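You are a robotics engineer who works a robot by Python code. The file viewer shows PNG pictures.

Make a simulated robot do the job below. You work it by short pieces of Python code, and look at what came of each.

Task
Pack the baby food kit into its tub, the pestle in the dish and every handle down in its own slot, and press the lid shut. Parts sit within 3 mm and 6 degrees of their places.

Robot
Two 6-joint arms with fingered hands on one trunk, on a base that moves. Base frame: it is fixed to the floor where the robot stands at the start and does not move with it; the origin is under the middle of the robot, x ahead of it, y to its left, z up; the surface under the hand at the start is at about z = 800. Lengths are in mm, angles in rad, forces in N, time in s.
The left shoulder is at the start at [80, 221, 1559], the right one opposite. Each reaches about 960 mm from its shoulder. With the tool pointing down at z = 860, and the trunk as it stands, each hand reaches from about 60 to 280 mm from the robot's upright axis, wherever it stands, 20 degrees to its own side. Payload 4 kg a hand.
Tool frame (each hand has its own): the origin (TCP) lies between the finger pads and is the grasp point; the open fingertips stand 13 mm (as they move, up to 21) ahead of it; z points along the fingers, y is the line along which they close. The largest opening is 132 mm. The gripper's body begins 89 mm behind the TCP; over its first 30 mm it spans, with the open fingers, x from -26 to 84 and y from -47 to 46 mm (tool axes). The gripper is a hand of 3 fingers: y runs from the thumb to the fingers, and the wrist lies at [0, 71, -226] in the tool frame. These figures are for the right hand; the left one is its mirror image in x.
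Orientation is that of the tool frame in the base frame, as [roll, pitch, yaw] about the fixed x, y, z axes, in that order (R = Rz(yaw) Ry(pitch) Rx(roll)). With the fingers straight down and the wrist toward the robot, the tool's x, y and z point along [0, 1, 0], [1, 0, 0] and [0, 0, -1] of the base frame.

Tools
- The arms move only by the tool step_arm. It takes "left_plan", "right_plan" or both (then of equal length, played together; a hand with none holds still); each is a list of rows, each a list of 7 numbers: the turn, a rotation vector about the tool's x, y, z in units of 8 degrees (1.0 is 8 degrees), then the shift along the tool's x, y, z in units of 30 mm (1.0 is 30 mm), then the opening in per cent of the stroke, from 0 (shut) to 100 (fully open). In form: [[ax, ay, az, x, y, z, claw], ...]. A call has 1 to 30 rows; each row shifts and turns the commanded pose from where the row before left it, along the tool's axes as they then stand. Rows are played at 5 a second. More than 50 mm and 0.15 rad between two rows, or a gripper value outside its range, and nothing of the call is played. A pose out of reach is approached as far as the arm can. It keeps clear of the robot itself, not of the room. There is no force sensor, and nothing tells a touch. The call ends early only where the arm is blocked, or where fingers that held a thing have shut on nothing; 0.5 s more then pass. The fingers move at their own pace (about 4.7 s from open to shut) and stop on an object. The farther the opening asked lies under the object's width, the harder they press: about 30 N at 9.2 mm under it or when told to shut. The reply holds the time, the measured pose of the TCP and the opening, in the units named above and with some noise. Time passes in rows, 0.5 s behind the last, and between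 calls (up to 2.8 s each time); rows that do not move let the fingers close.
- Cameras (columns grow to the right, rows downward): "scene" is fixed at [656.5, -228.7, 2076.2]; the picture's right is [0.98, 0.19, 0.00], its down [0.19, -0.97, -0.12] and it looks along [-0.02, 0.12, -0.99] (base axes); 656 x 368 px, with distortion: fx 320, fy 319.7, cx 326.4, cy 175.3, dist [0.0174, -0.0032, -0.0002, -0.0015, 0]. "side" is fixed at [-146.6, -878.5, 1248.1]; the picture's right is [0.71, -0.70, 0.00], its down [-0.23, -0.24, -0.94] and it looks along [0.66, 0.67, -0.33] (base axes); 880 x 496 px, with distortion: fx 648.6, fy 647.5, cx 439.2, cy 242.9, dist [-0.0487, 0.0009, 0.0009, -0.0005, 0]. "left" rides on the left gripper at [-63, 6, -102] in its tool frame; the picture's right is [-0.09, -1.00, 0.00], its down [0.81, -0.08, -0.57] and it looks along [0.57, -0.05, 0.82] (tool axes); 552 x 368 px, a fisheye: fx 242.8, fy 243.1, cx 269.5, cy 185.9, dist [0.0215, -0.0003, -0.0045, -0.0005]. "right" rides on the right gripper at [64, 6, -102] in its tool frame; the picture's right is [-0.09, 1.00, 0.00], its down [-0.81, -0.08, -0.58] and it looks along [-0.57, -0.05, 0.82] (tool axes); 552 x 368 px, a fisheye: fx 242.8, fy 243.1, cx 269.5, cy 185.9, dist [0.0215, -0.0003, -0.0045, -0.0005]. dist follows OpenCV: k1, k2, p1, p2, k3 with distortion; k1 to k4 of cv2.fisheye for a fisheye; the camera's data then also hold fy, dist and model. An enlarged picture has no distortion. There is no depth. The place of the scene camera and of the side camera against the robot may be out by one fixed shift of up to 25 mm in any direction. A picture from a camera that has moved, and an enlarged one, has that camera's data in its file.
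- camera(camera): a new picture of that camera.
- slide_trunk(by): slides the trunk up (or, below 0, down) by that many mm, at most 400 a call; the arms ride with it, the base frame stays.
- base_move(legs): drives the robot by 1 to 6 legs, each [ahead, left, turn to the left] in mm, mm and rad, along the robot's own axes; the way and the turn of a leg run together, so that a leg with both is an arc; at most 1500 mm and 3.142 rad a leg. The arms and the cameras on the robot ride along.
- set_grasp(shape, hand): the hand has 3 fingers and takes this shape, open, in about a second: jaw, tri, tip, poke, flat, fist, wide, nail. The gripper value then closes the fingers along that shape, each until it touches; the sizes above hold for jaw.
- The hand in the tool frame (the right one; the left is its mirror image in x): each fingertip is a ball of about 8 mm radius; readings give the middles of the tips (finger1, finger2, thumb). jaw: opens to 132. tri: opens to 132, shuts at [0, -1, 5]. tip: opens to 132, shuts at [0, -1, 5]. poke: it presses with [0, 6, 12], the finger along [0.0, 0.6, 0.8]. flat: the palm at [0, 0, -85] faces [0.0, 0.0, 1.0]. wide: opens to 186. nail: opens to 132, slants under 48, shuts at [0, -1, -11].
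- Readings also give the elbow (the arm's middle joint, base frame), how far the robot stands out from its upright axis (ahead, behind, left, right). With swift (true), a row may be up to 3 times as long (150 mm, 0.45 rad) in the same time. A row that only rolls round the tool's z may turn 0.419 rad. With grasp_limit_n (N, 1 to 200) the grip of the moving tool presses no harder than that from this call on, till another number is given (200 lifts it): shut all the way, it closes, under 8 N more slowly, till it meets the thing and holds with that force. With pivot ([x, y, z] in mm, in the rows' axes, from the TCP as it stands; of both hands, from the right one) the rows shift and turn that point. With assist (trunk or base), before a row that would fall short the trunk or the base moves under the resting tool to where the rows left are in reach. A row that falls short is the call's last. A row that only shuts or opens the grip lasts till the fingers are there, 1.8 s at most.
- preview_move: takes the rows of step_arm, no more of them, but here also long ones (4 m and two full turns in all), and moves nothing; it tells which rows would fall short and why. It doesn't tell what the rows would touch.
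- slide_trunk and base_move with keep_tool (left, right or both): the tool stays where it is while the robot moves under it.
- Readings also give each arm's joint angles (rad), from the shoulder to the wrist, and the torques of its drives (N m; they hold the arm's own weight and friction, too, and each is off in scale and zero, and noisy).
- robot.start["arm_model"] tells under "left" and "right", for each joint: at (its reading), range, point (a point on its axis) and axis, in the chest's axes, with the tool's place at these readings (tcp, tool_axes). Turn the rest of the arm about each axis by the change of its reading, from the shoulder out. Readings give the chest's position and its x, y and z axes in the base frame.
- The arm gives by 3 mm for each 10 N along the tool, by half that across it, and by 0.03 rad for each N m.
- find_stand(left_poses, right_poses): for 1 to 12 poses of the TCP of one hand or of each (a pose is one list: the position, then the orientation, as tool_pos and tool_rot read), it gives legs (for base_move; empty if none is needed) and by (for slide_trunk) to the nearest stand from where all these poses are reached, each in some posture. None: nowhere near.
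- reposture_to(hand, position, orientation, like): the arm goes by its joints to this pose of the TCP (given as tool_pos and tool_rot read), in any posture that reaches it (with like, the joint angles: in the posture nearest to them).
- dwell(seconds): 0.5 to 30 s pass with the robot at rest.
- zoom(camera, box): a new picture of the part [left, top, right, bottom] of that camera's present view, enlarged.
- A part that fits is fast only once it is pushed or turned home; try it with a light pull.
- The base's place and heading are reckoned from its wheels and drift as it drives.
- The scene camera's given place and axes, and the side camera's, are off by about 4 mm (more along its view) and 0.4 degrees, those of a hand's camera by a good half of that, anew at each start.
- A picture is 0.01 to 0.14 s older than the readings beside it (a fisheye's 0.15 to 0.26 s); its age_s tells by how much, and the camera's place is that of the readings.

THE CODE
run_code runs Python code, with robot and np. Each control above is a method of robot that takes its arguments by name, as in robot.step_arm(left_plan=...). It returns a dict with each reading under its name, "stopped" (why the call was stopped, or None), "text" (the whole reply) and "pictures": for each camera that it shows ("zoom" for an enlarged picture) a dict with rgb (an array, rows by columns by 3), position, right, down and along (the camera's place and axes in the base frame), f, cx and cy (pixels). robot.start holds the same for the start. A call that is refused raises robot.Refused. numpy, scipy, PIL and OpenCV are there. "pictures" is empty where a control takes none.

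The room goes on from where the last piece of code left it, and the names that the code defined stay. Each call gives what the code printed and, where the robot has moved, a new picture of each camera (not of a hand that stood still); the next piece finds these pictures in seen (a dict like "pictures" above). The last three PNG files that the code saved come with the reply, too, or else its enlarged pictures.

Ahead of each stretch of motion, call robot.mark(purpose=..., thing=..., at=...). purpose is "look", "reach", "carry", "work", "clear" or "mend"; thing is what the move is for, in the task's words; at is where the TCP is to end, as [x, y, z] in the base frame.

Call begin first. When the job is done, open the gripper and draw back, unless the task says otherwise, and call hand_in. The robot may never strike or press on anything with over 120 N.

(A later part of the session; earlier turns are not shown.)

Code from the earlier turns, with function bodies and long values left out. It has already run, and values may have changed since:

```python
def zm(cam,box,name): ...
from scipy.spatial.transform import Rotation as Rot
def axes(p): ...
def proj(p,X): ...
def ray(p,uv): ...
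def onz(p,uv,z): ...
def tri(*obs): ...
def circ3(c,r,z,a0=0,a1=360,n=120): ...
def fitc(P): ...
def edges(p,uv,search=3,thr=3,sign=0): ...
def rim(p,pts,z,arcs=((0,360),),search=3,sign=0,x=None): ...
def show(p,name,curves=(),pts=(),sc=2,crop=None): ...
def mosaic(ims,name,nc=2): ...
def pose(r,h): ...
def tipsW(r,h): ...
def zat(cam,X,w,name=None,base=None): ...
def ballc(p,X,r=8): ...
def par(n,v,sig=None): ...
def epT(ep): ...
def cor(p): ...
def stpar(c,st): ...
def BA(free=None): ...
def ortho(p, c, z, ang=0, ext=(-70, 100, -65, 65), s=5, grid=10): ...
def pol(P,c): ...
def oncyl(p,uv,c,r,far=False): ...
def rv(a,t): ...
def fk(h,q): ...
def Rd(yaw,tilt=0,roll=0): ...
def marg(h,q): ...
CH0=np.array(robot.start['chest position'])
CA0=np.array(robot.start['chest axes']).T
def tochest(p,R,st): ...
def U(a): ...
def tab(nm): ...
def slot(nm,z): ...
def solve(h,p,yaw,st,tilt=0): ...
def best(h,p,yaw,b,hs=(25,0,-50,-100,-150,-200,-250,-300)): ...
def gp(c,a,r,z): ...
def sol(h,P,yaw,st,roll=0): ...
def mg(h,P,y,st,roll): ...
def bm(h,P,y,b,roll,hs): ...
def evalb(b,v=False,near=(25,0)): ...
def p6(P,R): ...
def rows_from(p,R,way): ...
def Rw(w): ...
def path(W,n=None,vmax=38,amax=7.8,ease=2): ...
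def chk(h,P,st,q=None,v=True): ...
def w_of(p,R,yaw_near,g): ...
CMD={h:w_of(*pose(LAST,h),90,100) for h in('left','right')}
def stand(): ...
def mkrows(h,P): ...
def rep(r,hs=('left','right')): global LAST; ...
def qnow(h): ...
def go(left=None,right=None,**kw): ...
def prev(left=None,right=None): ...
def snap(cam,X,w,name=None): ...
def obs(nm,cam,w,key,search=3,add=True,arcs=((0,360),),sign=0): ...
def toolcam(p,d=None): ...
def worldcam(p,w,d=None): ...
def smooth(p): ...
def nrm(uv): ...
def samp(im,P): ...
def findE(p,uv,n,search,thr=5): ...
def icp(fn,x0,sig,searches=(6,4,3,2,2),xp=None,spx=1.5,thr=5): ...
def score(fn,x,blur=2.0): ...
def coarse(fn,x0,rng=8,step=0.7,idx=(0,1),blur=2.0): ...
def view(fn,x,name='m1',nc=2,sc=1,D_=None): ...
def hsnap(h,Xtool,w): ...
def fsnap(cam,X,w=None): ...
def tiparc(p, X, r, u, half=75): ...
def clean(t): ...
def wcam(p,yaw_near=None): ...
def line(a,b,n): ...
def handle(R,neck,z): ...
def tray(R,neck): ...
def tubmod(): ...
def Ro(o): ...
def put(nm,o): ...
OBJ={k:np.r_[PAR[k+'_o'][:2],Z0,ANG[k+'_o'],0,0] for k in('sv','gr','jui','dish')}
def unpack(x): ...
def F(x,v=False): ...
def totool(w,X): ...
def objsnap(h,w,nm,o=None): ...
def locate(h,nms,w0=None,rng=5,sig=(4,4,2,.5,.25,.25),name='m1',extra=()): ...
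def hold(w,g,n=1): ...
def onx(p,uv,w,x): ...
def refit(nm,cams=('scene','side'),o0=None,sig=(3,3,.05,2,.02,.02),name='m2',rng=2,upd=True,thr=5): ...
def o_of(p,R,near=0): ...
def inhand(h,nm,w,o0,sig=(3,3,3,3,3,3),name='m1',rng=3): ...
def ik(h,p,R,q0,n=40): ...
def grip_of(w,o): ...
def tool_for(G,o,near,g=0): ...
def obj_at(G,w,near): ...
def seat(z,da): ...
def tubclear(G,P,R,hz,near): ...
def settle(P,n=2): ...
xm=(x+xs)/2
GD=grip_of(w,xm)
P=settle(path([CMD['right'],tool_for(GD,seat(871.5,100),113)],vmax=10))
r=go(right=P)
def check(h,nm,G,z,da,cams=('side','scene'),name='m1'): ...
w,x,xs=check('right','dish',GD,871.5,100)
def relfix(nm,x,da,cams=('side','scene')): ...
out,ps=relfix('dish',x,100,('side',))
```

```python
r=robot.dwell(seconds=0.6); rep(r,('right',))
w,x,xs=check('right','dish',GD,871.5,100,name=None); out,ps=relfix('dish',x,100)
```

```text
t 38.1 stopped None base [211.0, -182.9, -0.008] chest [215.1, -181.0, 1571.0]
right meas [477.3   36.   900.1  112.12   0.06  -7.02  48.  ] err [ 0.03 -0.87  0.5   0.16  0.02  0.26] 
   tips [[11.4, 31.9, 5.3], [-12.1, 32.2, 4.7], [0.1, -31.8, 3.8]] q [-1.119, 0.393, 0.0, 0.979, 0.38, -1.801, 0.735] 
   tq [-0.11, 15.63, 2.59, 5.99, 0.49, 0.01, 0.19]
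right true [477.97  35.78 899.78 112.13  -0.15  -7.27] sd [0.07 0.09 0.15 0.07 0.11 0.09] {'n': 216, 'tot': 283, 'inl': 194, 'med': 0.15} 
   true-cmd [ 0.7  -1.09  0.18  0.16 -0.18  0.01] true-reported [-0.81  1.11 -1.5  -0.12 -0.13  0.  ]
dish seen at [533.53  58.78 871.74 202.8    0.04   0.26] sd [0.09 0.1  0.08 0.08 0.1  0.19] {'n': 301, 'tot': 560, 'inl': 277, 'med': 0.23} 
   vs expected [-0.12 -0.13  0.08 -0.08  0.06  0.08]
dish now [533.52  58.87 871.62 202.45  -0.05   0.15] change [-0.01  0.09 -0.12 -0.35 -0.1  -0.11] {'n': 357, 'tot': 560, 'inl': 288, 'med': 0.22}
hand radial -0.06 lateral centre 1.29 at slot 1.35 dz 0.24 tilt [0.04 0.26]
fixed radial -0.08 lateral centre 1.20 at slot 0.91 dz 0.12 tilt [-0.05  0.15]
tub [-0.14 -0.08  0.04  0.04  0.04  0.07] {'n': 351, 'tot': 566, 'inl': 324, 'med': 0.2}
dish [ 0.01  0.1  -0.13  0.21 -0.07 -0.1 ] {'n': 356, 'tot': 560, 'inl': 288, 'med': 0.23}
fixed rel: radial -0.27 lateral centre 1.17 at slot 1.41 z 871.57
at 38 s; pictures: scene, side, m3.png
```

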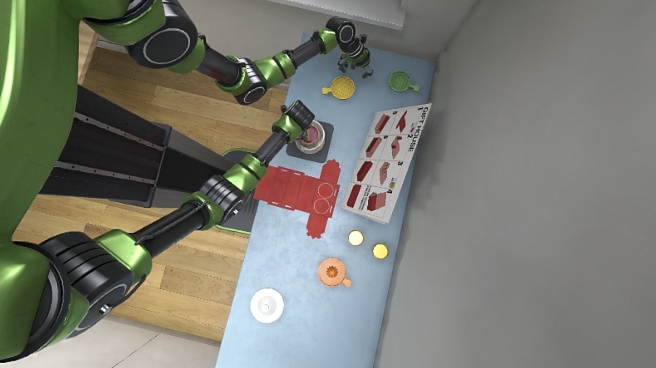

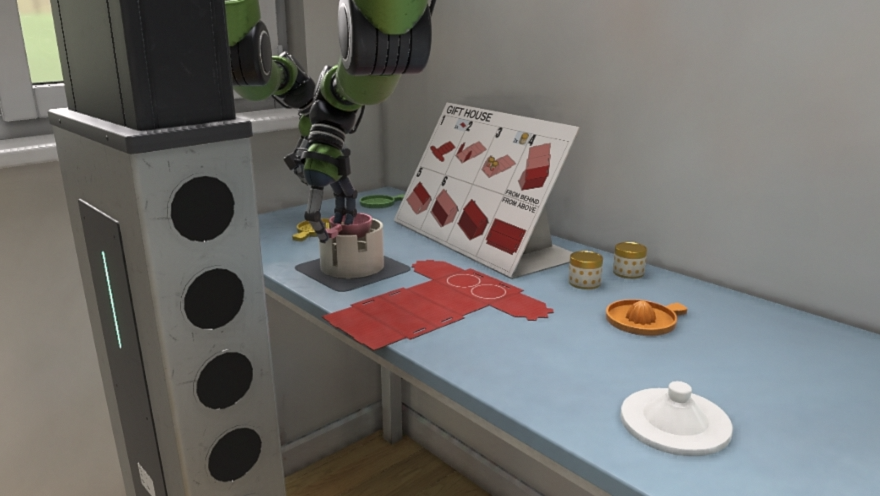

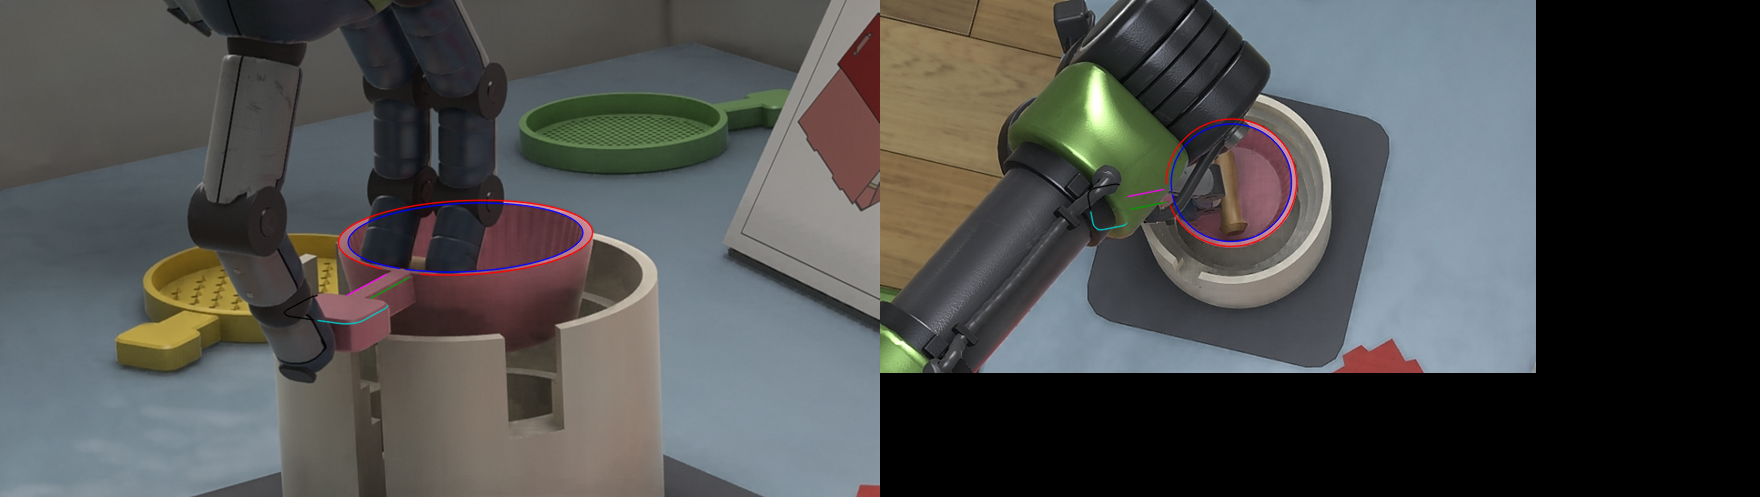

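```python
GD=grip_of(w,x); CMD['right'][:6]=w
P=np.array([tool_for(GD,seat(z,100),113) for z in(870.8,869.2,867.2,865)]); P=settle(P,1)
r=go(right=P)
w,x,xs=check('right','dish',GD,865,100); out,ps=relfix('dish',x,100)
```

```text
t 39.1 stopped None base [211.0, -182.9, -0.008] chest [215.2, -181.0, 1571.0]
  >> ["right joints allow a turn about the tool's z of: [2.094, -1.222]"]
right meas [476.6   39.4  893.9  112.13   0.46  -7.08  48.  ] err [-0.86  2.5   0.82  0.1   0.35  0.14] 
   tips [[11.4, 31.9, 5.3], [-12.1, 32.2, 4.7], [0.1, -31.8, 3.8]] q [-1.119, 0.4, 0.0, 0.948, 0.384, -1.775, 0.723] 
   tq [0.13, 15.96, 2.3, 5.73, 0.4, 0.1, 0.13]
right true [476.99  37.51 895.59 112.05   0.34  -7.28] sd [0.07 0.09 0.15 0.08 0.1  0.09] {'n': 213, 'tot': 283, 'inl': 198, 'med': 0.15} 
   true-cmd [-0.47  0.61  2.51  0.02  0.23 -0.06] true-reported [ 0.22 -0.92  1.38 -0.04 -0.15 -0.05]
dish seen at [532.46  60.76 867.53 202.81   0.05  -0.3 ] sd [0.09 0.09 0.08 0.07 0.1  0.18] {'n': 308, 'tot': 560, 'inl': 285, 'med': 0.23} 
   vs expected [-0.02  0.04 -0.04  0.02 -0.01 -0.08]
dish now [532.74  60.26 866.58 202.23  -0.14  -0.29] change [ 0.29 -0.5  -0.95 -0.58 -0.19  0.02] {'n': 272, 'tot': 560, 'inl': 220, 'med': 0.31}
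hand radial 0.17 lateral centre -0.95 at slot -0.88 dz 2.53 tilt [ 0.05 -0.3 ]
fixed radial 0.10 lateral centre -0.38 at slot -0.89 dz 1.58 tilt [-0.14 -0.29]
tub [-0.12 -0.05  0.04  0.07  0.04  0.04] {'n': 377, 'tot': 566, 'inl': 347, 'med': 0.21}
dish [ 0.34 -0.5  -1.01 -0.66 -0.17 -0.02] {'n': 268, 'tot': 560, 'inl': 216, 'med': 0.3}
fixed rel: radial -0.07 lateral centre -0.36 at slot -1.03 z 866.47
at 39 s; pictures: scene, right, side, m1.png, m3.png
```

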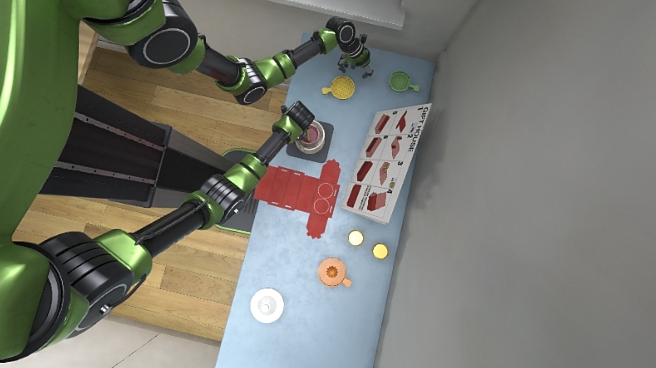

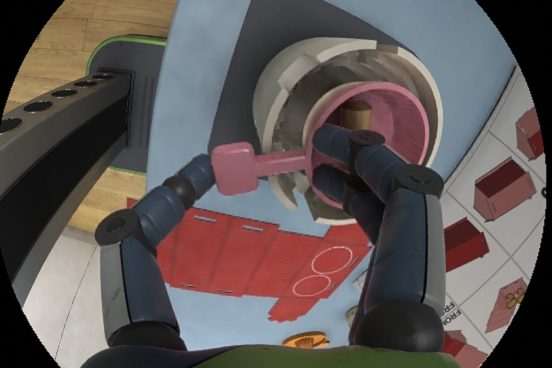

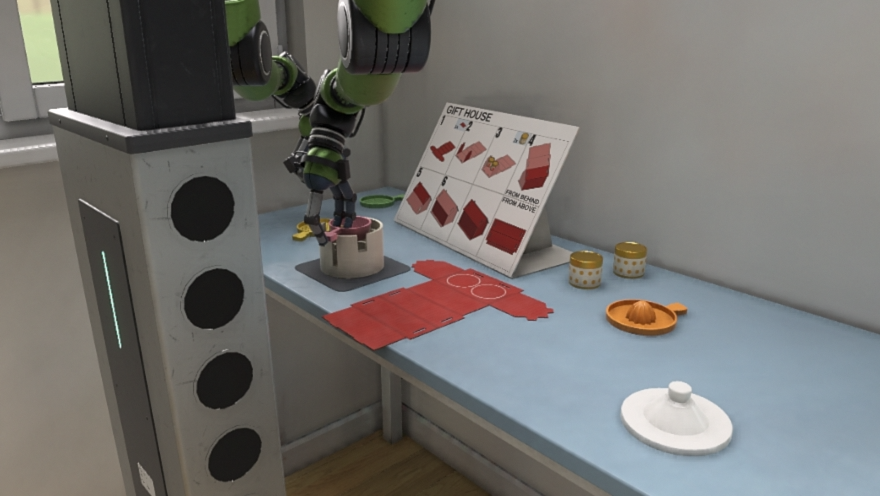

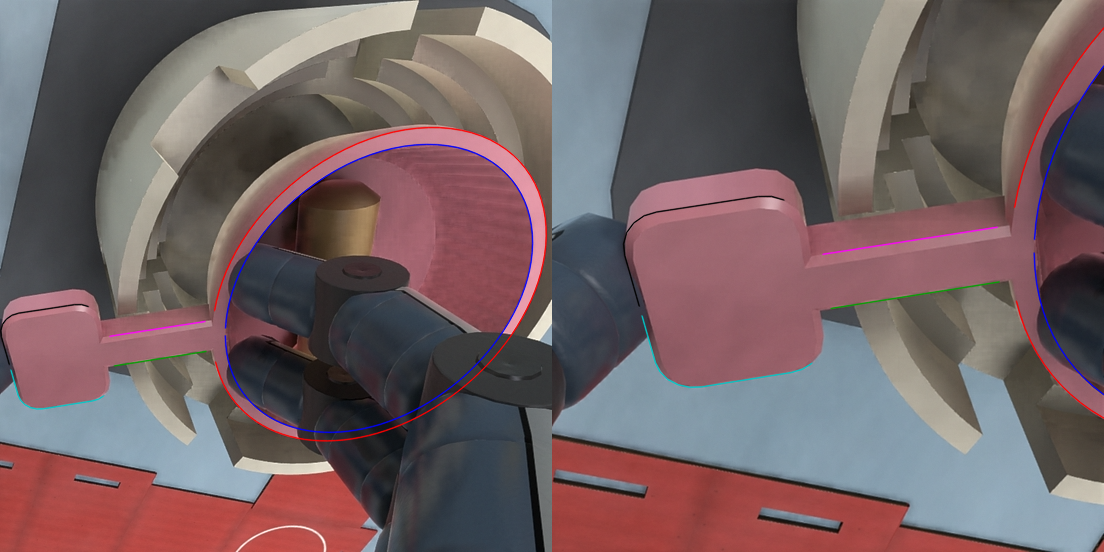

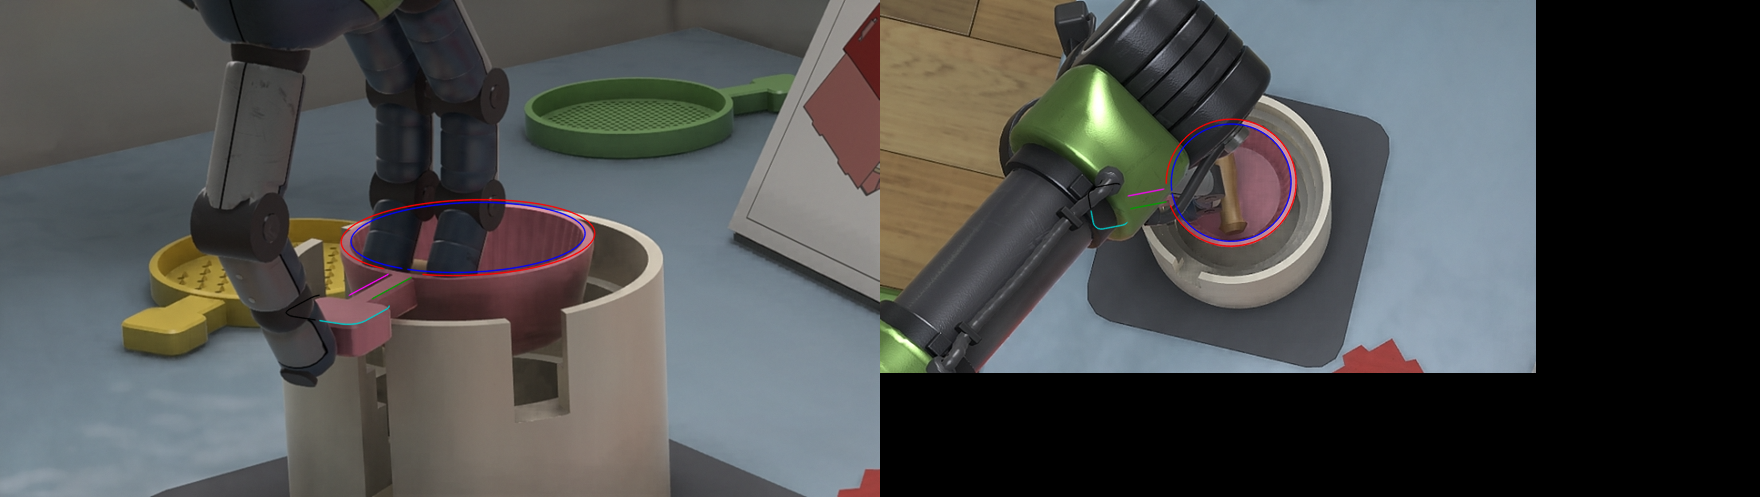

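```python
def seatl(z,da,lat=0,rad=0):
    s=seat(z,da); s[:3]+=Ro(s)@[rad,lat,0]; return s
P=np.array([tool_for(GD,seatl(z,100,.55),113) for z in(864.8,863.5,861.8,860)]); P=settle(P,1)
r=go(right=P)
w,x,xs=check('right','dish',GD,860,100); out,ps=relfix('dish',x,100)
```

```text
t 40.3 stopped None base [211.0, -182.9, -0.008] chest [215.1, -181.0, 1571.0]
  >> ["right joints allow a turn about the tool's z of: [2.094, -1.396]"]
right meas [476.    36.8  888.4  112.13   0.46  -7.08  48.  ] err [-1.68  0.4   0.32  0.1   0.35  0.14] 
   tips [[11.4, 31.9, 5.3], [-12.1, 32.2, 4.7], [0.1, -31.8, 3.8]] q [-1.119, 0.407, 0.0, 0.92, 0.382, -1.756, 0.714] 
   tq [0.48, 16.26, 2.18, 5.76, 0.45, 0.08, 0.14]
right true [476.55  36.95 889.16 112.06   0.29  -7.27] sd [0.07 0.08 0.14 0.07 0.09 0.08] {'n': 232, 'tot': 283, 'inl': 207, 'med': 0.15} 
   true-cmd [-1.13  0.55  1.08  0.03  0.18 -0.04] true-reported [-0.17 -0.21  0.22 -0.22 -0.07 -0.11]
dish seen at [532.02  60.17 861.08 202.82   0.04  -0.23] sd [0.09 0.09 0.08 0.07 0.1  0.18] {'n': 307, 'tot': 560, 'inl': 281, 'med': 0.25} 
   vs expected [-0.02  0.03 -0.04  0.03 -0.01 -0.06]
dish now [532.49  59.7  860.81 202.32  -0.13  -0.11] change [ 0.47 -0.46 -0.27 -0.51 -0.17  0.13] {'n': 267, 'tot': 560, 'inl': 215, 'med': 0.29}
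hand radial 0.81 lateral centre -0.57 at slot -0.49 dz 1.08 tilt [ 0.04 -0.23]
fixed radial 0.55 lateral centre 0.04 at slot -0.39 dz 0.81 tilt [-0.13 -0.11]
tub [-0.12 -0.04  0.01 -0.01  0.04  0.06] {'n': 406, 'tot': 566, 'inl': 392, 'med': 0.19}
dish [ 0.55 -0.47 -0.42 -0.72 -0.13  0.2 ] {'n': 276, 'tot': 560, 'inl': 221, 'med': 0.32}
fixed rel: radial 0.35 lateral centre 0.08 at slot -0.55 z 860.65
at 40 s; pictures: scene, right, side, m1.png, m3.png
```

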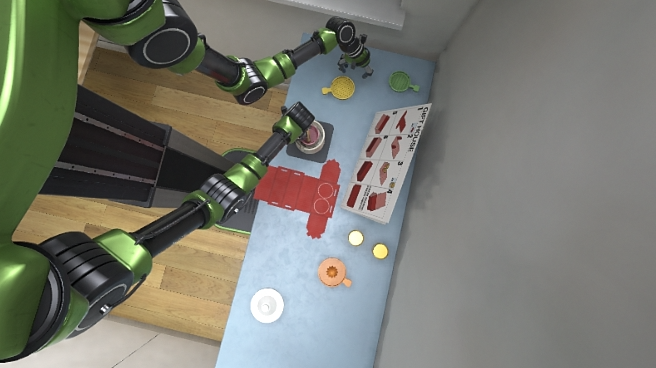

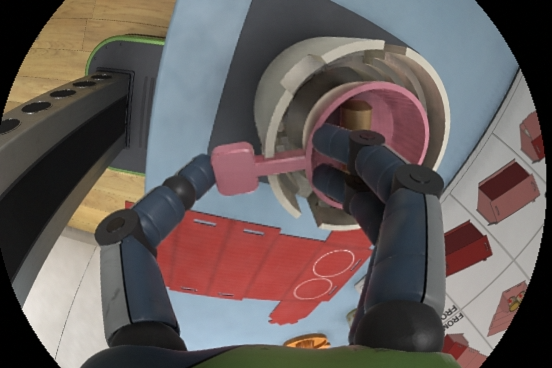

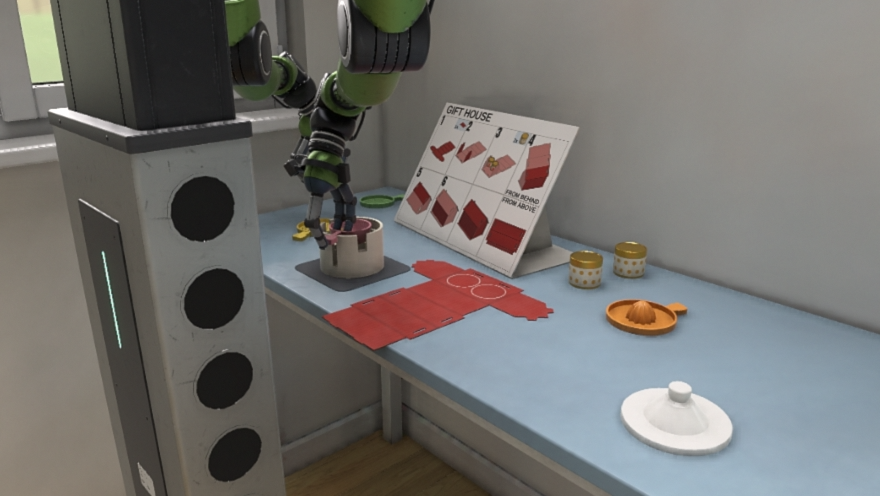

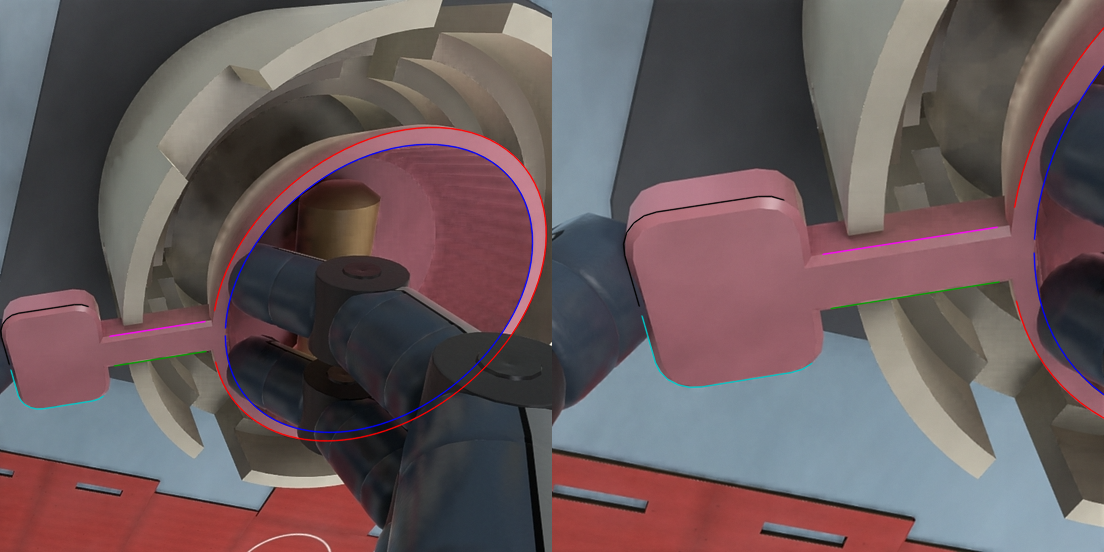

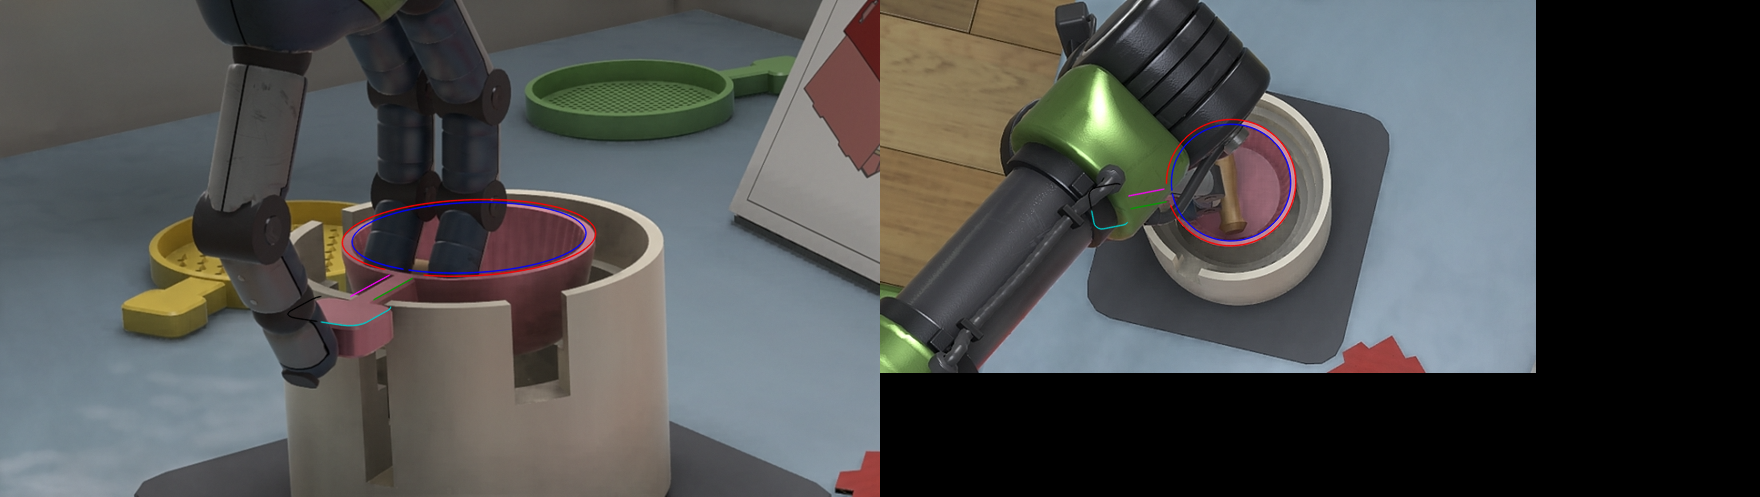

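```python
P=settle(path([CMD['right'],tool_for(GD,seatl(808.8,100,.6,-.4),113)],vmax=7),1)
chk('right',P,stand(),qnow('right'))
r=go(right=P)
w,x,xs=check('right','dish',GD,808.8,100); refit('tub',name=None,upd=False);
```

```text
right rows 11 worst (np.float64(0.26), 6, 0) end [0.48 4.  ] min j4 0.52 max step [0.   0.02 0.06 0.   0.04 0.01]
t 42.7 stopped None base [211.0, -182.9, -0.008] chest [215.0, -181.1, 1571.0]
  >> ["right joints allow a turn about the tool's z of: [2.094, -0.349]"]
right meas [478.    37.8  837.5  112.13   0.46  -7.08  48.6 ] err [-0.07  1.3   0.62  0.1   0.35  0.14] 
   tips [[11.7, 31.3, 4.9], [-12.2, 31.4, 4.6], [-0.7, -32.7, 4.3]] q [-1.121, 0.538, 0.0, 0.532, 0.375, -1.517, 0.62] 
   tq [-0.6, 15.87, 2.59, 4.73, 0.45, 0.3, 0.11]
right true [477.2   37.52 837.64 112.08   0.3   -7.31] sd [0.17 0.11 0.15 0.12 0.09 0.08] {'n': 237, 'tot': 283, 'inl': 225, 'med': 0.15} 
   true-cmd [-0.86  1.01  0.76  0.05  0.19 -0.09] true-reported [-0.7   0.55  0.15 -0.05 -0.21 -0.09]
dish seen at [532.69  60.24 810.29 202.47   0.48   0.21] sd [0.1  0.1  0.08 0.16 0.2  0.27] {'n': 190, 'tot': 560, 'inl': 163, 'med': 0.26} 
   vs expected [-0.   -0.5   0.64 -0.35  0.39  0.39]
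dish now [532.68  60.58 810.09 202.53   0.95   0.1 ] change [-0.01  0.34 -0.2   0.06  0.47 -0.11] {'n': 220, 'tot': 560, 'inl': 191, 'med': 0.21}
hand radial 0.16 lateral centre -0.38 at slot -0.66 dz 1.49 tilt [0.48 0.21]
fixed radial 0.04 lateral centre -0.70 at slot -0.91 dz 1.29 tilt [0.95 0.1 ]
tub now [532.89  60.   801.45 102.84   0.01   0.01] change [-0.09  0.05  0.01  0.1   0.    0.  ] {'n': 408, 'tot': 566, 'inl': 381, 'med': 0.23}
at 43 s; pictures: scene, right, side, m1.png, m3.png
```

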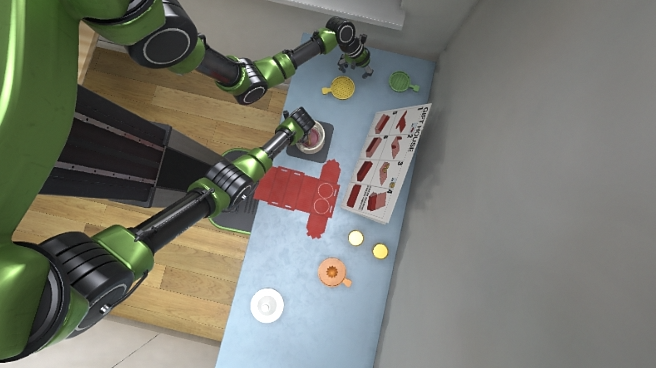

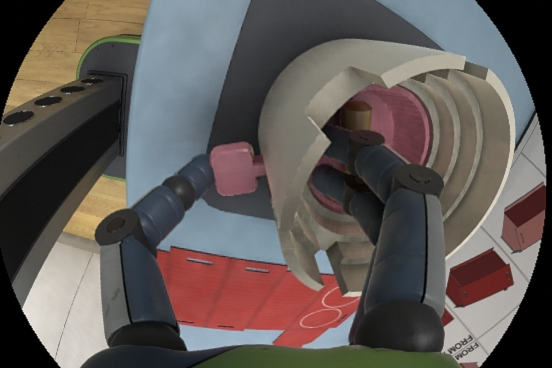

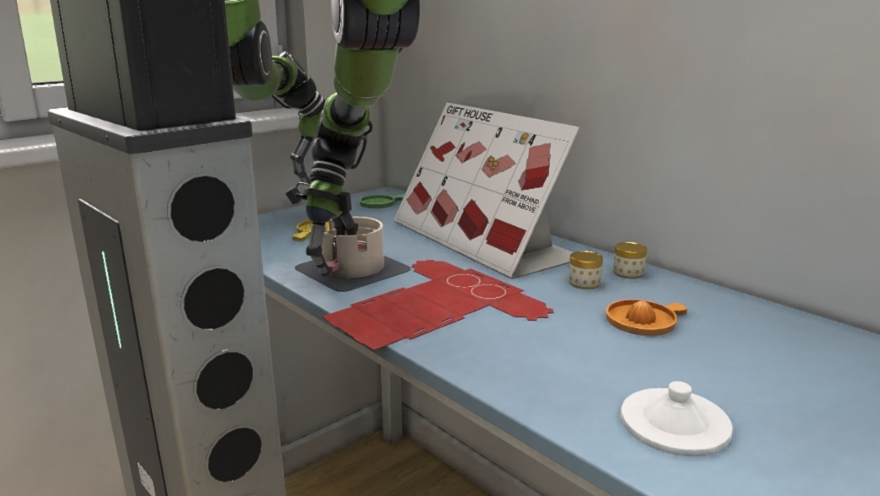

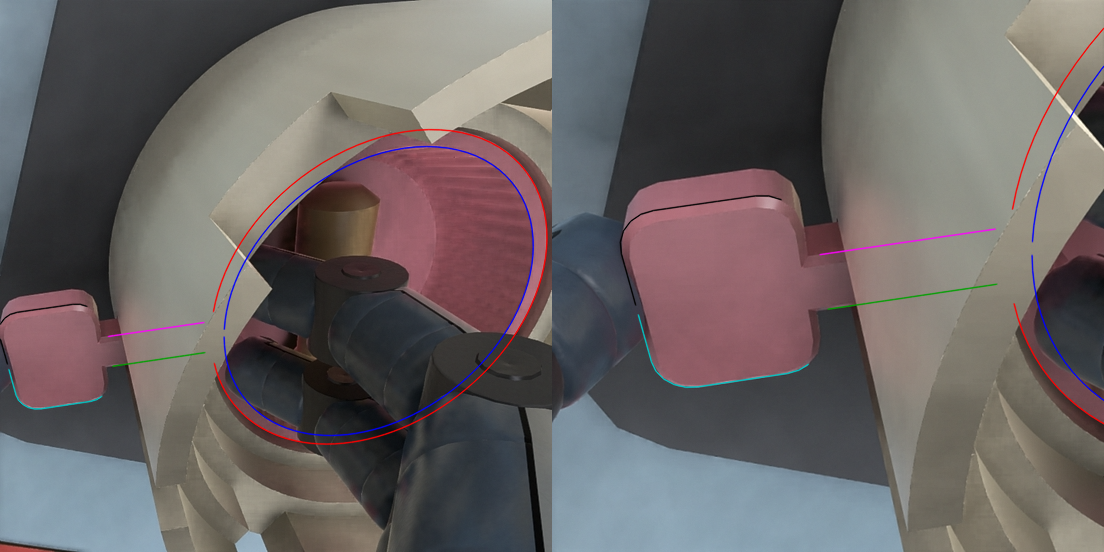

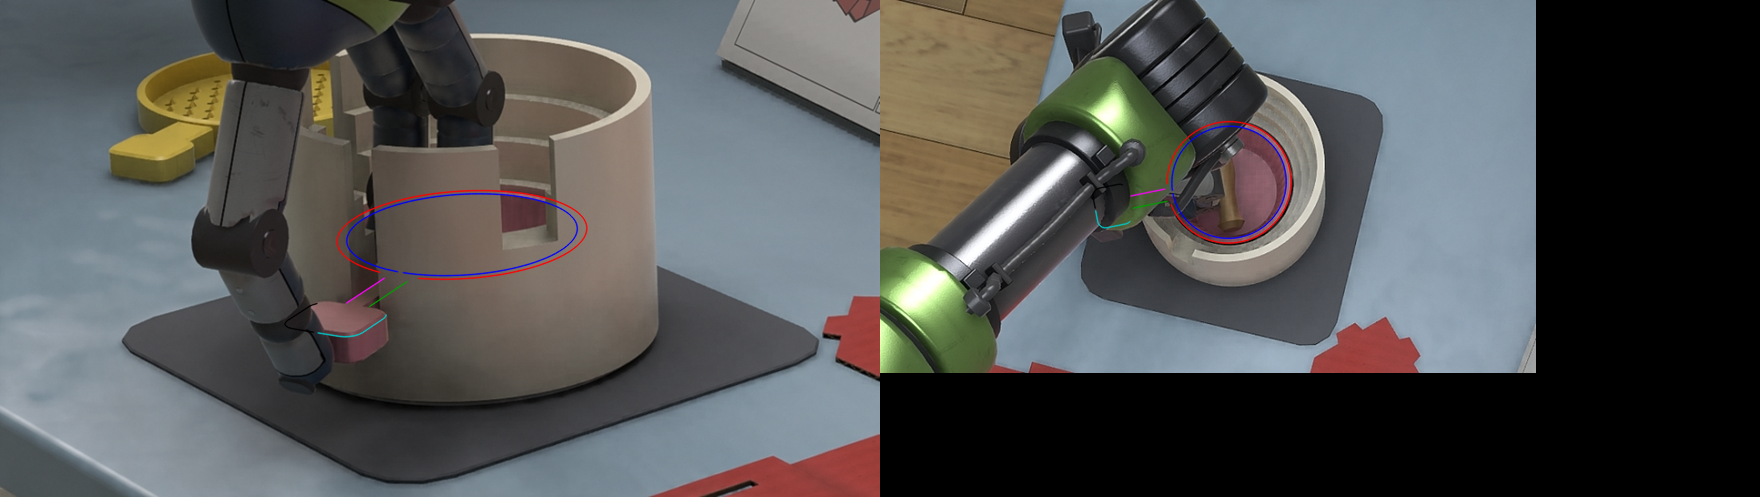

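```python
c=CMD['right'].copy(); o=OBJ['jui']; gj=o[:3]+67*U(o[3]); yj=o[3]-90
up=c.copy(); up[2]=915; up[6]=46; c46=c.copy(); c46[6]=46
P1=np.vstack([hold(c,46),path([c46,up],vmax=25,ease=1)])
W=[up,[474,-5,922,110,0,-11,46],[476,-90,915,116,0,-15,44],[520,-250,885,150,0,-14,40],[640,-420,880,205,0,-7,36],[gj[0],gj[1],862,yj,0,-2,35]]
P2=path(W,vmax=42,amax=8.0,ease=1); P=np.vstack([P1,P2]); prev(right=P)
def tipclear(P,hw=38):
    out=[]
    for w in P:
        X=np.array([[12,hw,16],[-12,hw,16],[0,-hw,16]])@Rw(w).T+w[:3]; out.append(X[:,2].min())
    return np.round(out)
print(np.c_[P[:,:4],tipclear(P)])
```

```text
right rows 27 worst (np.float64(0.06), 6, 10) end [0.32 7.  ] min j4 0.51 max step [0.1  0.14 0.2  0.11 0.11 0.25]
every row is in reach
right fingertips at the last pose, as now bent (base frame): [[748.0, -463.0, 854.0], [758.0, -441.0, 854.0], [812.0, -477.0, 853.0]]
[[ 478.07   36.5   836.88  112.03  816.  ]
 [ 478.07   36.5   846.65  112.03  826.  ]
 [ 478.07   36.5   866.18  112.03  846.  ]
 [ 478.07   36.5   885.71  112.03  865.  ]
 [ 478.07   36.5   905.24  112.03  885.  ]
 [ 478.07   36.5   915.    112.03  894.  ]
 [ 475.38   16.36  919.7   110.58  898.  ]
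 [ 474.14  -25.15  921.4   110.49  898.  ]
 [ 475.13  -66.69  917.66  113.64  893.  ]
 [ 477.42 -108.03  912.53  118.19  887.  ]
 [ 484.73 -148.31  904.59  125.13  879.  ]
 [ 495.   -184.22  896.26  133.07  871.  ]
 [ 506.27 -215.96  889.43  141.02  865.  ]
 [ 518.35 -246.07  885.23  148.96  860.  ]
 [ 531.56 -276.17  883.97  156.89  860.  ]
 [ 546.2  -305.82  883.16  164.8   859.  ]
 [ 562.16 -334.16  882.62  172.68  859.  ]
 [ 579.36 -360.4   882.18  180.55  859.  ]
 [ 597.73 -383.76  881.72  188.4   860.  ]
 [ 617.2  -403.44  881.08  196.26  860.  ]
 [ 637.71 -418.65  880.13  204.14  860.  ]
 [ 659.79 -430.62  878.48  212.03  859.  ]
 [ 684.19 -441.74  875.87  219.92  856.  ]
 [ 710.61 -451.38  872.49  227.82  854.  ]
 [ 738.77 -458.88  868.54  235.71  850.  ]
 [ 768.36 -463.58  864.23  243.61  847.  ]
 [ 783.6  -464.68  862.    247.56  845.  ]]
at 43 s; pictures: scene, side
```

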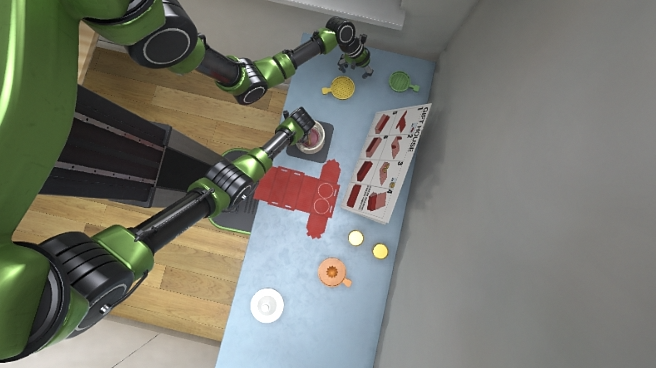

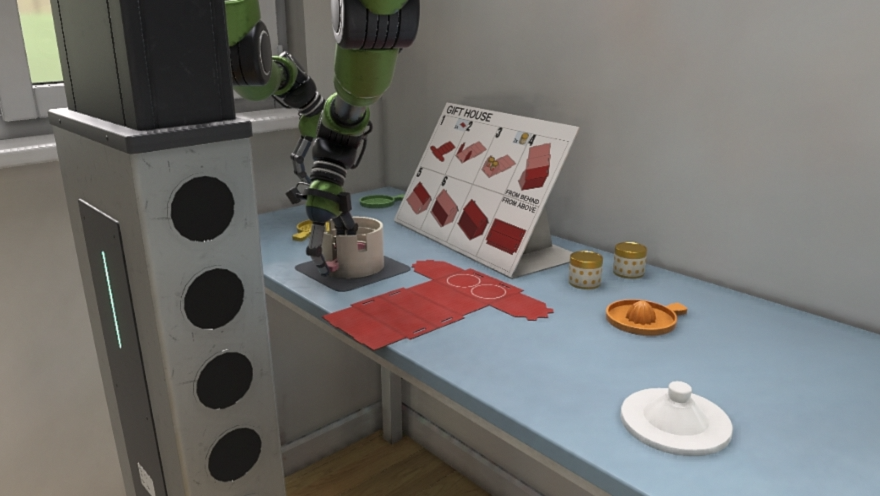

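```python
robot.mark(purpose='clear',thing='dish',at=[float(v) for v in up[:3]])
r=go(right=P1)
W[-1][2]=868; P2=path(W,vmax=42,amax=8.0,ease=1)
if r['stopped'] is None and r['right_gripper_width']>56:
    robot.mark(purpose='reach',thing='juicer',at=[float(gj[0]),float(gj[1]),868])
    r=go(right=P2)
refit('tub',name=None); refit('dish',o0=seat(810,100),sig=(1,1,1,1,.5,.5),name='m1')
refit('sv',name=None); refit('gr',('scene',),name=None);
```

```text
t 45.2 stopped None base [211.0, -182.9, -0.008] chest [215.0, -181.2, 1571.0]
  >> ["right joints allow a turn about the tool's z of: [2.094, -0.873]"]
right meas [476.7   35.9  915.   112.01   0.46  -7.14  60.2 ] err [-1.37 -0.6   0.   -0.02  0.35  0.08] 
   tips [[12.4, 37.6, 4.6], [-12.0, 38.0, 6.3], [0.1, -39.4, 4.2]] q [-1.119, 0.374, 0.0, 1.052, 0.391, -1.847, 0.752] 
   tq [-0.46, 15.3, 2.24, 6.1, 0.53, -0.04, 0.23]
t 49.9 stopped None base [211.0, -182.9, -0.008] chest [216.8, -181.5, 1570.8]
  >> ["right joints allow a turn about the tool's z of: [1.745, -0.175]"]
right meas [ 782.6  -465.6   864.3   247.76   -0.06   -2.21   45.8 ] err [-1.   -0.92 -3.7   0.2  -0.06 -0.21] 
   tips [[11.6, 30.8, 5.0], [-11.9, 31.0, 5.4], [0.0, -32.2, 4.1]] q [0.084, 0.19, 0.0, 1.147, -0.278, -0.717, -2.686] 
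   tq [0.68, 12.51, 2.25, 6.67, 0.08, 0.92, 0.19]
tub now [532.98  59.94 801.43 102.74   0.01   0.01] change [-0.   -0.01  0.   -0.    0.01  0.  ] {'n': 566, 'tot': 566, 'inl': 556, 'med': 0.2}
dish now [532.26  60.56 809.55 202.59   0.08  -0.1 ] change [-0.72  0.62 -0.45 -0.15  0.08 -0.1 ] {'n': 364, 'tot': 560, 'inl': 320, 'med': 0.19}
sv now [849.97 371.85 800.98 346.54   0.    -0.  ] change [ 0.05  0.26  0.01 -0.46  0.   -0.  ] {'n': 538, 'tot': 584, 'inl': 453, 'med': 0.29}
gr now [623.06 298.8  800.88 201.55   0.    -0.  ] change [ 0.19  0.02  0.   -0.18  0.   -0.  ] {'n': 282, 'tot': 282, 'inl': 278, 'med': 0.34}
at 50 s; pictures: scene, right, side, m1.png
```

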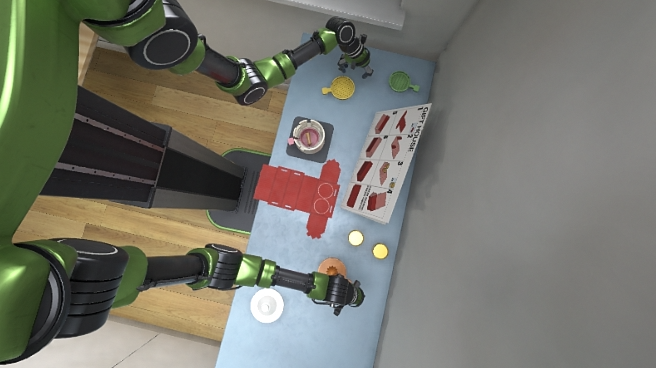

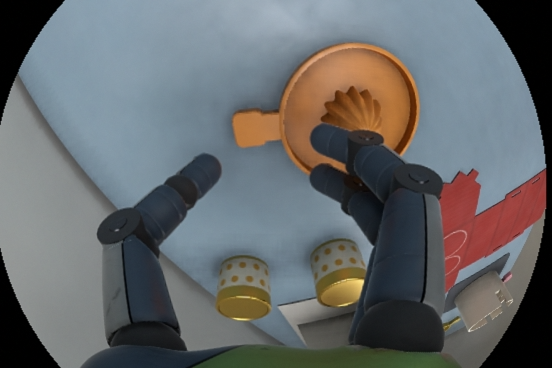

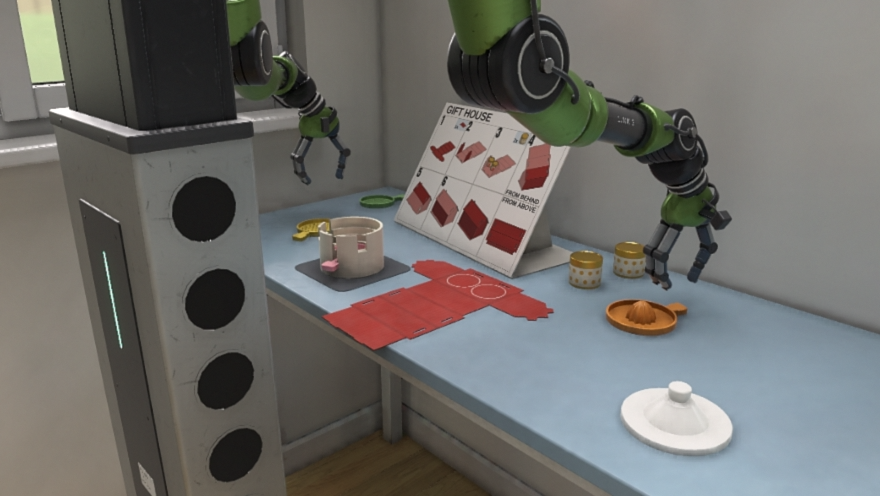

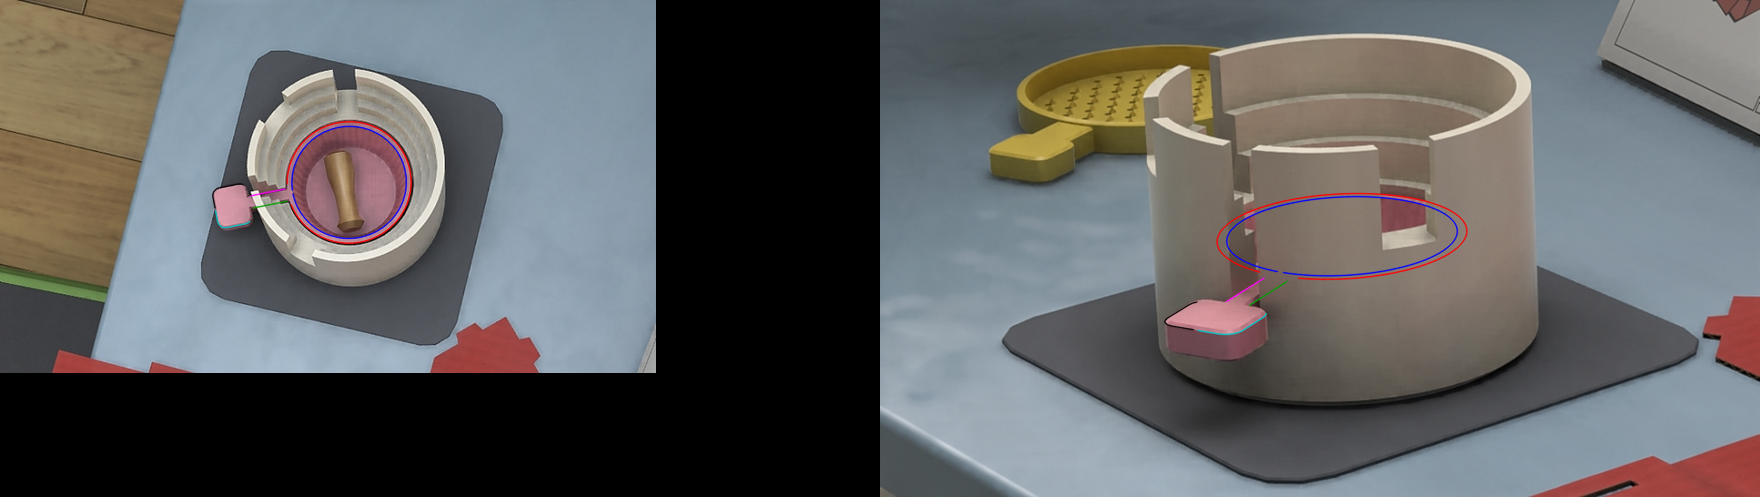

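```python
fl=robot.camera(camera='left')['pictures']['left']; fl['cam']='left'; fr=dict(seen['right']); fr['cam']='right'
I6=np.array([0,0,0,0,0,180.])
print('knuckle at 63',onx(toolcam(fl),(431,234),I6,-10.7),'at 46',onx(toolcam(fr),(117,222),I6,10.7),'edge',onx(toolcam(fr),(96,231),I6,10.7))
a=fsnap('scene',[985,480,880],110); b=fsnap('side',[985,490,860],147)
c_=robot.zoom(camera='left',box=[430,10,540,130])['pictures']['zoom']; c_['cam']='left'; c_=worldcam(c_,CMD['left'][:6])
```

```text
knuckle at 63 [[-10.7  -56.36 -49.03]] at 46 [[ 10.7  -54.99 -46.08]] edge [[ 10.7  -63.32 -51.09]]
at 50 s; pictures: 185_zoom.png, 186_zoom.png, 187_zoom.png
```

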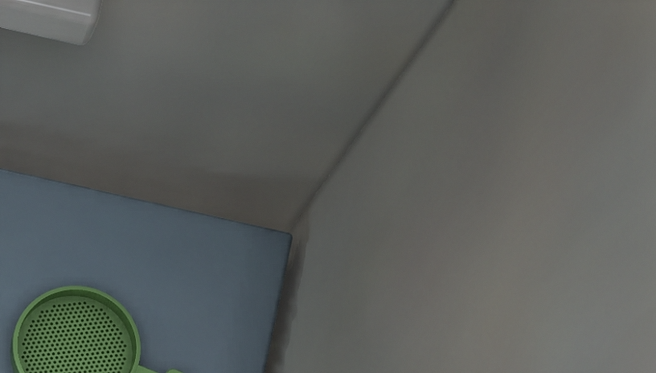

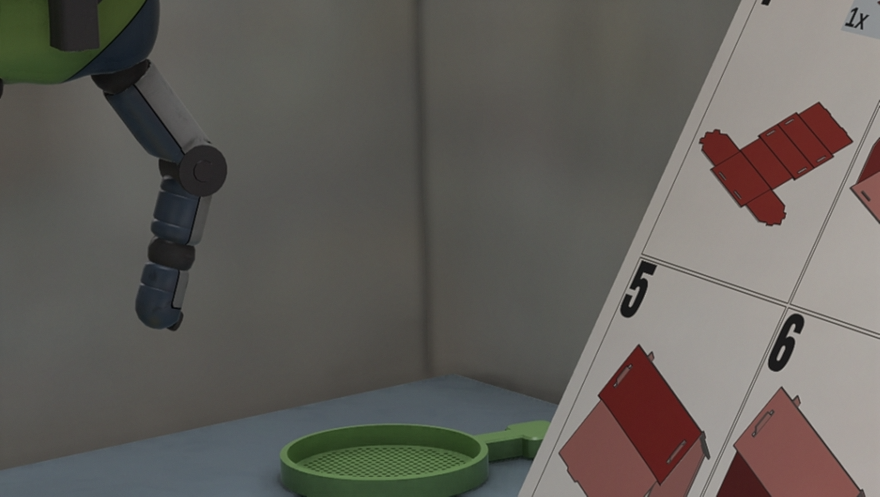

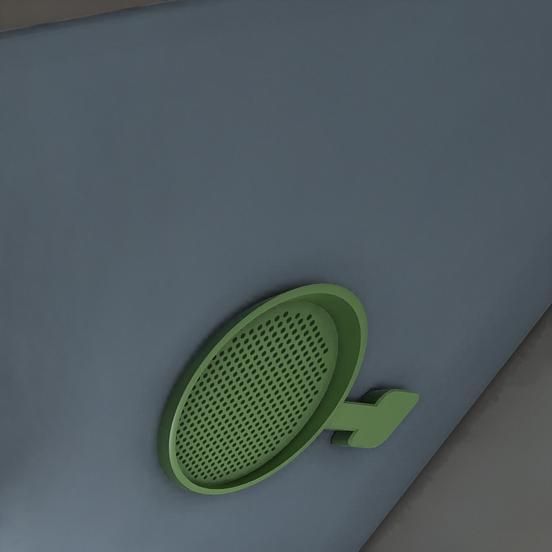

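```python
def xyint(p,uv,q,uv2):
    d=ray(p,uv)[0][:2]; e=ray(q,uv2)[0][:2]; t=np.linalg.solve(np.c_[d,-e],q['position'][:2]-p['position'][:2]); return p['position'][:2]+t[0]*d
print('wall corner',xyint(a,(452,2),b,(417,20)),xyint(a,(330,170),b,(428,350)))
print('table corner',tri((a,(292,234)),(b,(459,376))),onz(a,[(292,234),(264,370)],801))
print('edge by hand cam',onz(c_,[(551,305),(360,551)],801))
o=OBJ['sv']; gs=o[:3]+62.6*U(o[3]); ys=o[3]-90; ws=np.array([gs[0],gs[1],816.3,ys,0,-2.4,42])
for X in([11,-66.5,-48],[-11,-66.5,-48],[0,-47,-100]): print(ws[:3]+Rw(ws)@X)
```

```text
wall corner [999.84 522.41] [995.86 516.64]
table corner (array([988.49, 487.34, 799.38]), [1.24, 1.24]) [[987.24 487.41 801.  ]
 [983.29 384.93 801.  ]]
edge by hand cam [[983.31 393.34 801.  ]
 [977.88 268.24 801.  ]]
[974.86 330.65 861.47]
[979.98 352.04 861.47]
[960.59 345.37 914.24]
at 50 s; pictures: none, as the robot has not moved
```

```python
def elbow(h,q,st):
    Rb=Rot.from_euler('z',st[3]).as_matrix(); return Rb@CH0+st[:3]+Rb@CA0@fk(h,q)[2][2]
hv=ws.copy(); hv[:3]+=[-6,1,20]; hv[6]=42
for dz in(-220,-240,-260):
    st=stand()+[0,0,dz,0]; print(dz)
    q,ok=ik('right',*tochest(CMD['right'][:3],Rw(CMD['right']),st),qnow('right')); print(' right',ok,q,marg('right',q),elbow('right',q,st))
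    P=path([CMD['left'],[850,356,870,ys,0,-2.4,42],hv,ws]); Q=chk('left',P,st,qnow('left')); print(elbow('left',Q[0],st),elbow('left',Q[-1],st))
    back=[720,330,860,170,0,-2.4,0]
    P=path([ws,[ws[0]-12,ws[1],846,ys-3,0,-2.4,0],[800,355,860,215,0,-2.4,0],back]); Q=chk('left',P,st,Q[-1]); print(elbow('left',Q[-1],st),Q[-1])
```

```text
-220
 right True [ 0.09  0.19  1.8  -0.19 -1.36 -2.86] (np.float64(0.14002583356618015), 7) [ 399.47 -410.91  990.24]
left rows 10 worst (np.float64(0.33), 6, 0) end [0.38 4.  ] min j4 0.41 max step [0.04 0.12 0.26 0.03 0.14 0.07]
[379.31 125.3  993.84] [ 571.8   205.79 1157.84]
left rows 14 worst (np.float64(-0.25), 6, 13) end [-0.25  6.  ] min j4 0.56 max step [0.03 0.07 0.18 0.04 0.14 0.11]
[ 464.03  177.18 1043.83] [ 0.68  0.52  1.29  0.55 -2.26  0.98]
-240
 right True [ 0.09  0.21  1.84 -0.19 -1.41 -2.87] (np.float64(0.12953027198924838), 7) [ 405.82 -411.49  972.23]
left rows 10 worst (np.float64(0.28), 6, 0) end [0.54 4.  ] min j4 0.58 max step [0.04 0.1  0.24 0.03 0.13 0.05]
[385.41 131.29 976.84] [ 562.82  200.47 1121.33]
left rows 14 worst (np.float64(-0.29), 6, 13) end [-0.29  6.  ] min j4 0.67 max step [0.03 0.06 0.15 0.04 0.14 0.11]
[ 466.24  178.94 1025.86] [ 0.68  0.53  1.34  0.57 -2.3   1.02]
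-260
 right True [ 0.09  0.23  1.87 -0.18 -1.47 -2.88] (np.float64(0.1193200813155566), 7) [ 413.11 -412.16  954.67]
left rows 10 worst (np.float64(0.24), 6, 0) end [0.65 4.  ] min j4 0.68 max step [0.04 0.09 0.22 0.03 0.12 0.04]
[392.13 137.9  960.42] [ 558.43  197.87 1093.89]
left rows 14 worst (np.float64(-0.34), 6, 13) end [-0.34  6.  ] min j4 0.75 max step [0.03 0.05 0.13 0.05 0.13 0.11]
[ 469.1   181.23 1008.55] [ 0.68  0.54  1.38  0.6  -2.34  1.05]
at 50 s; pictures: none, as the robot has not moved
```

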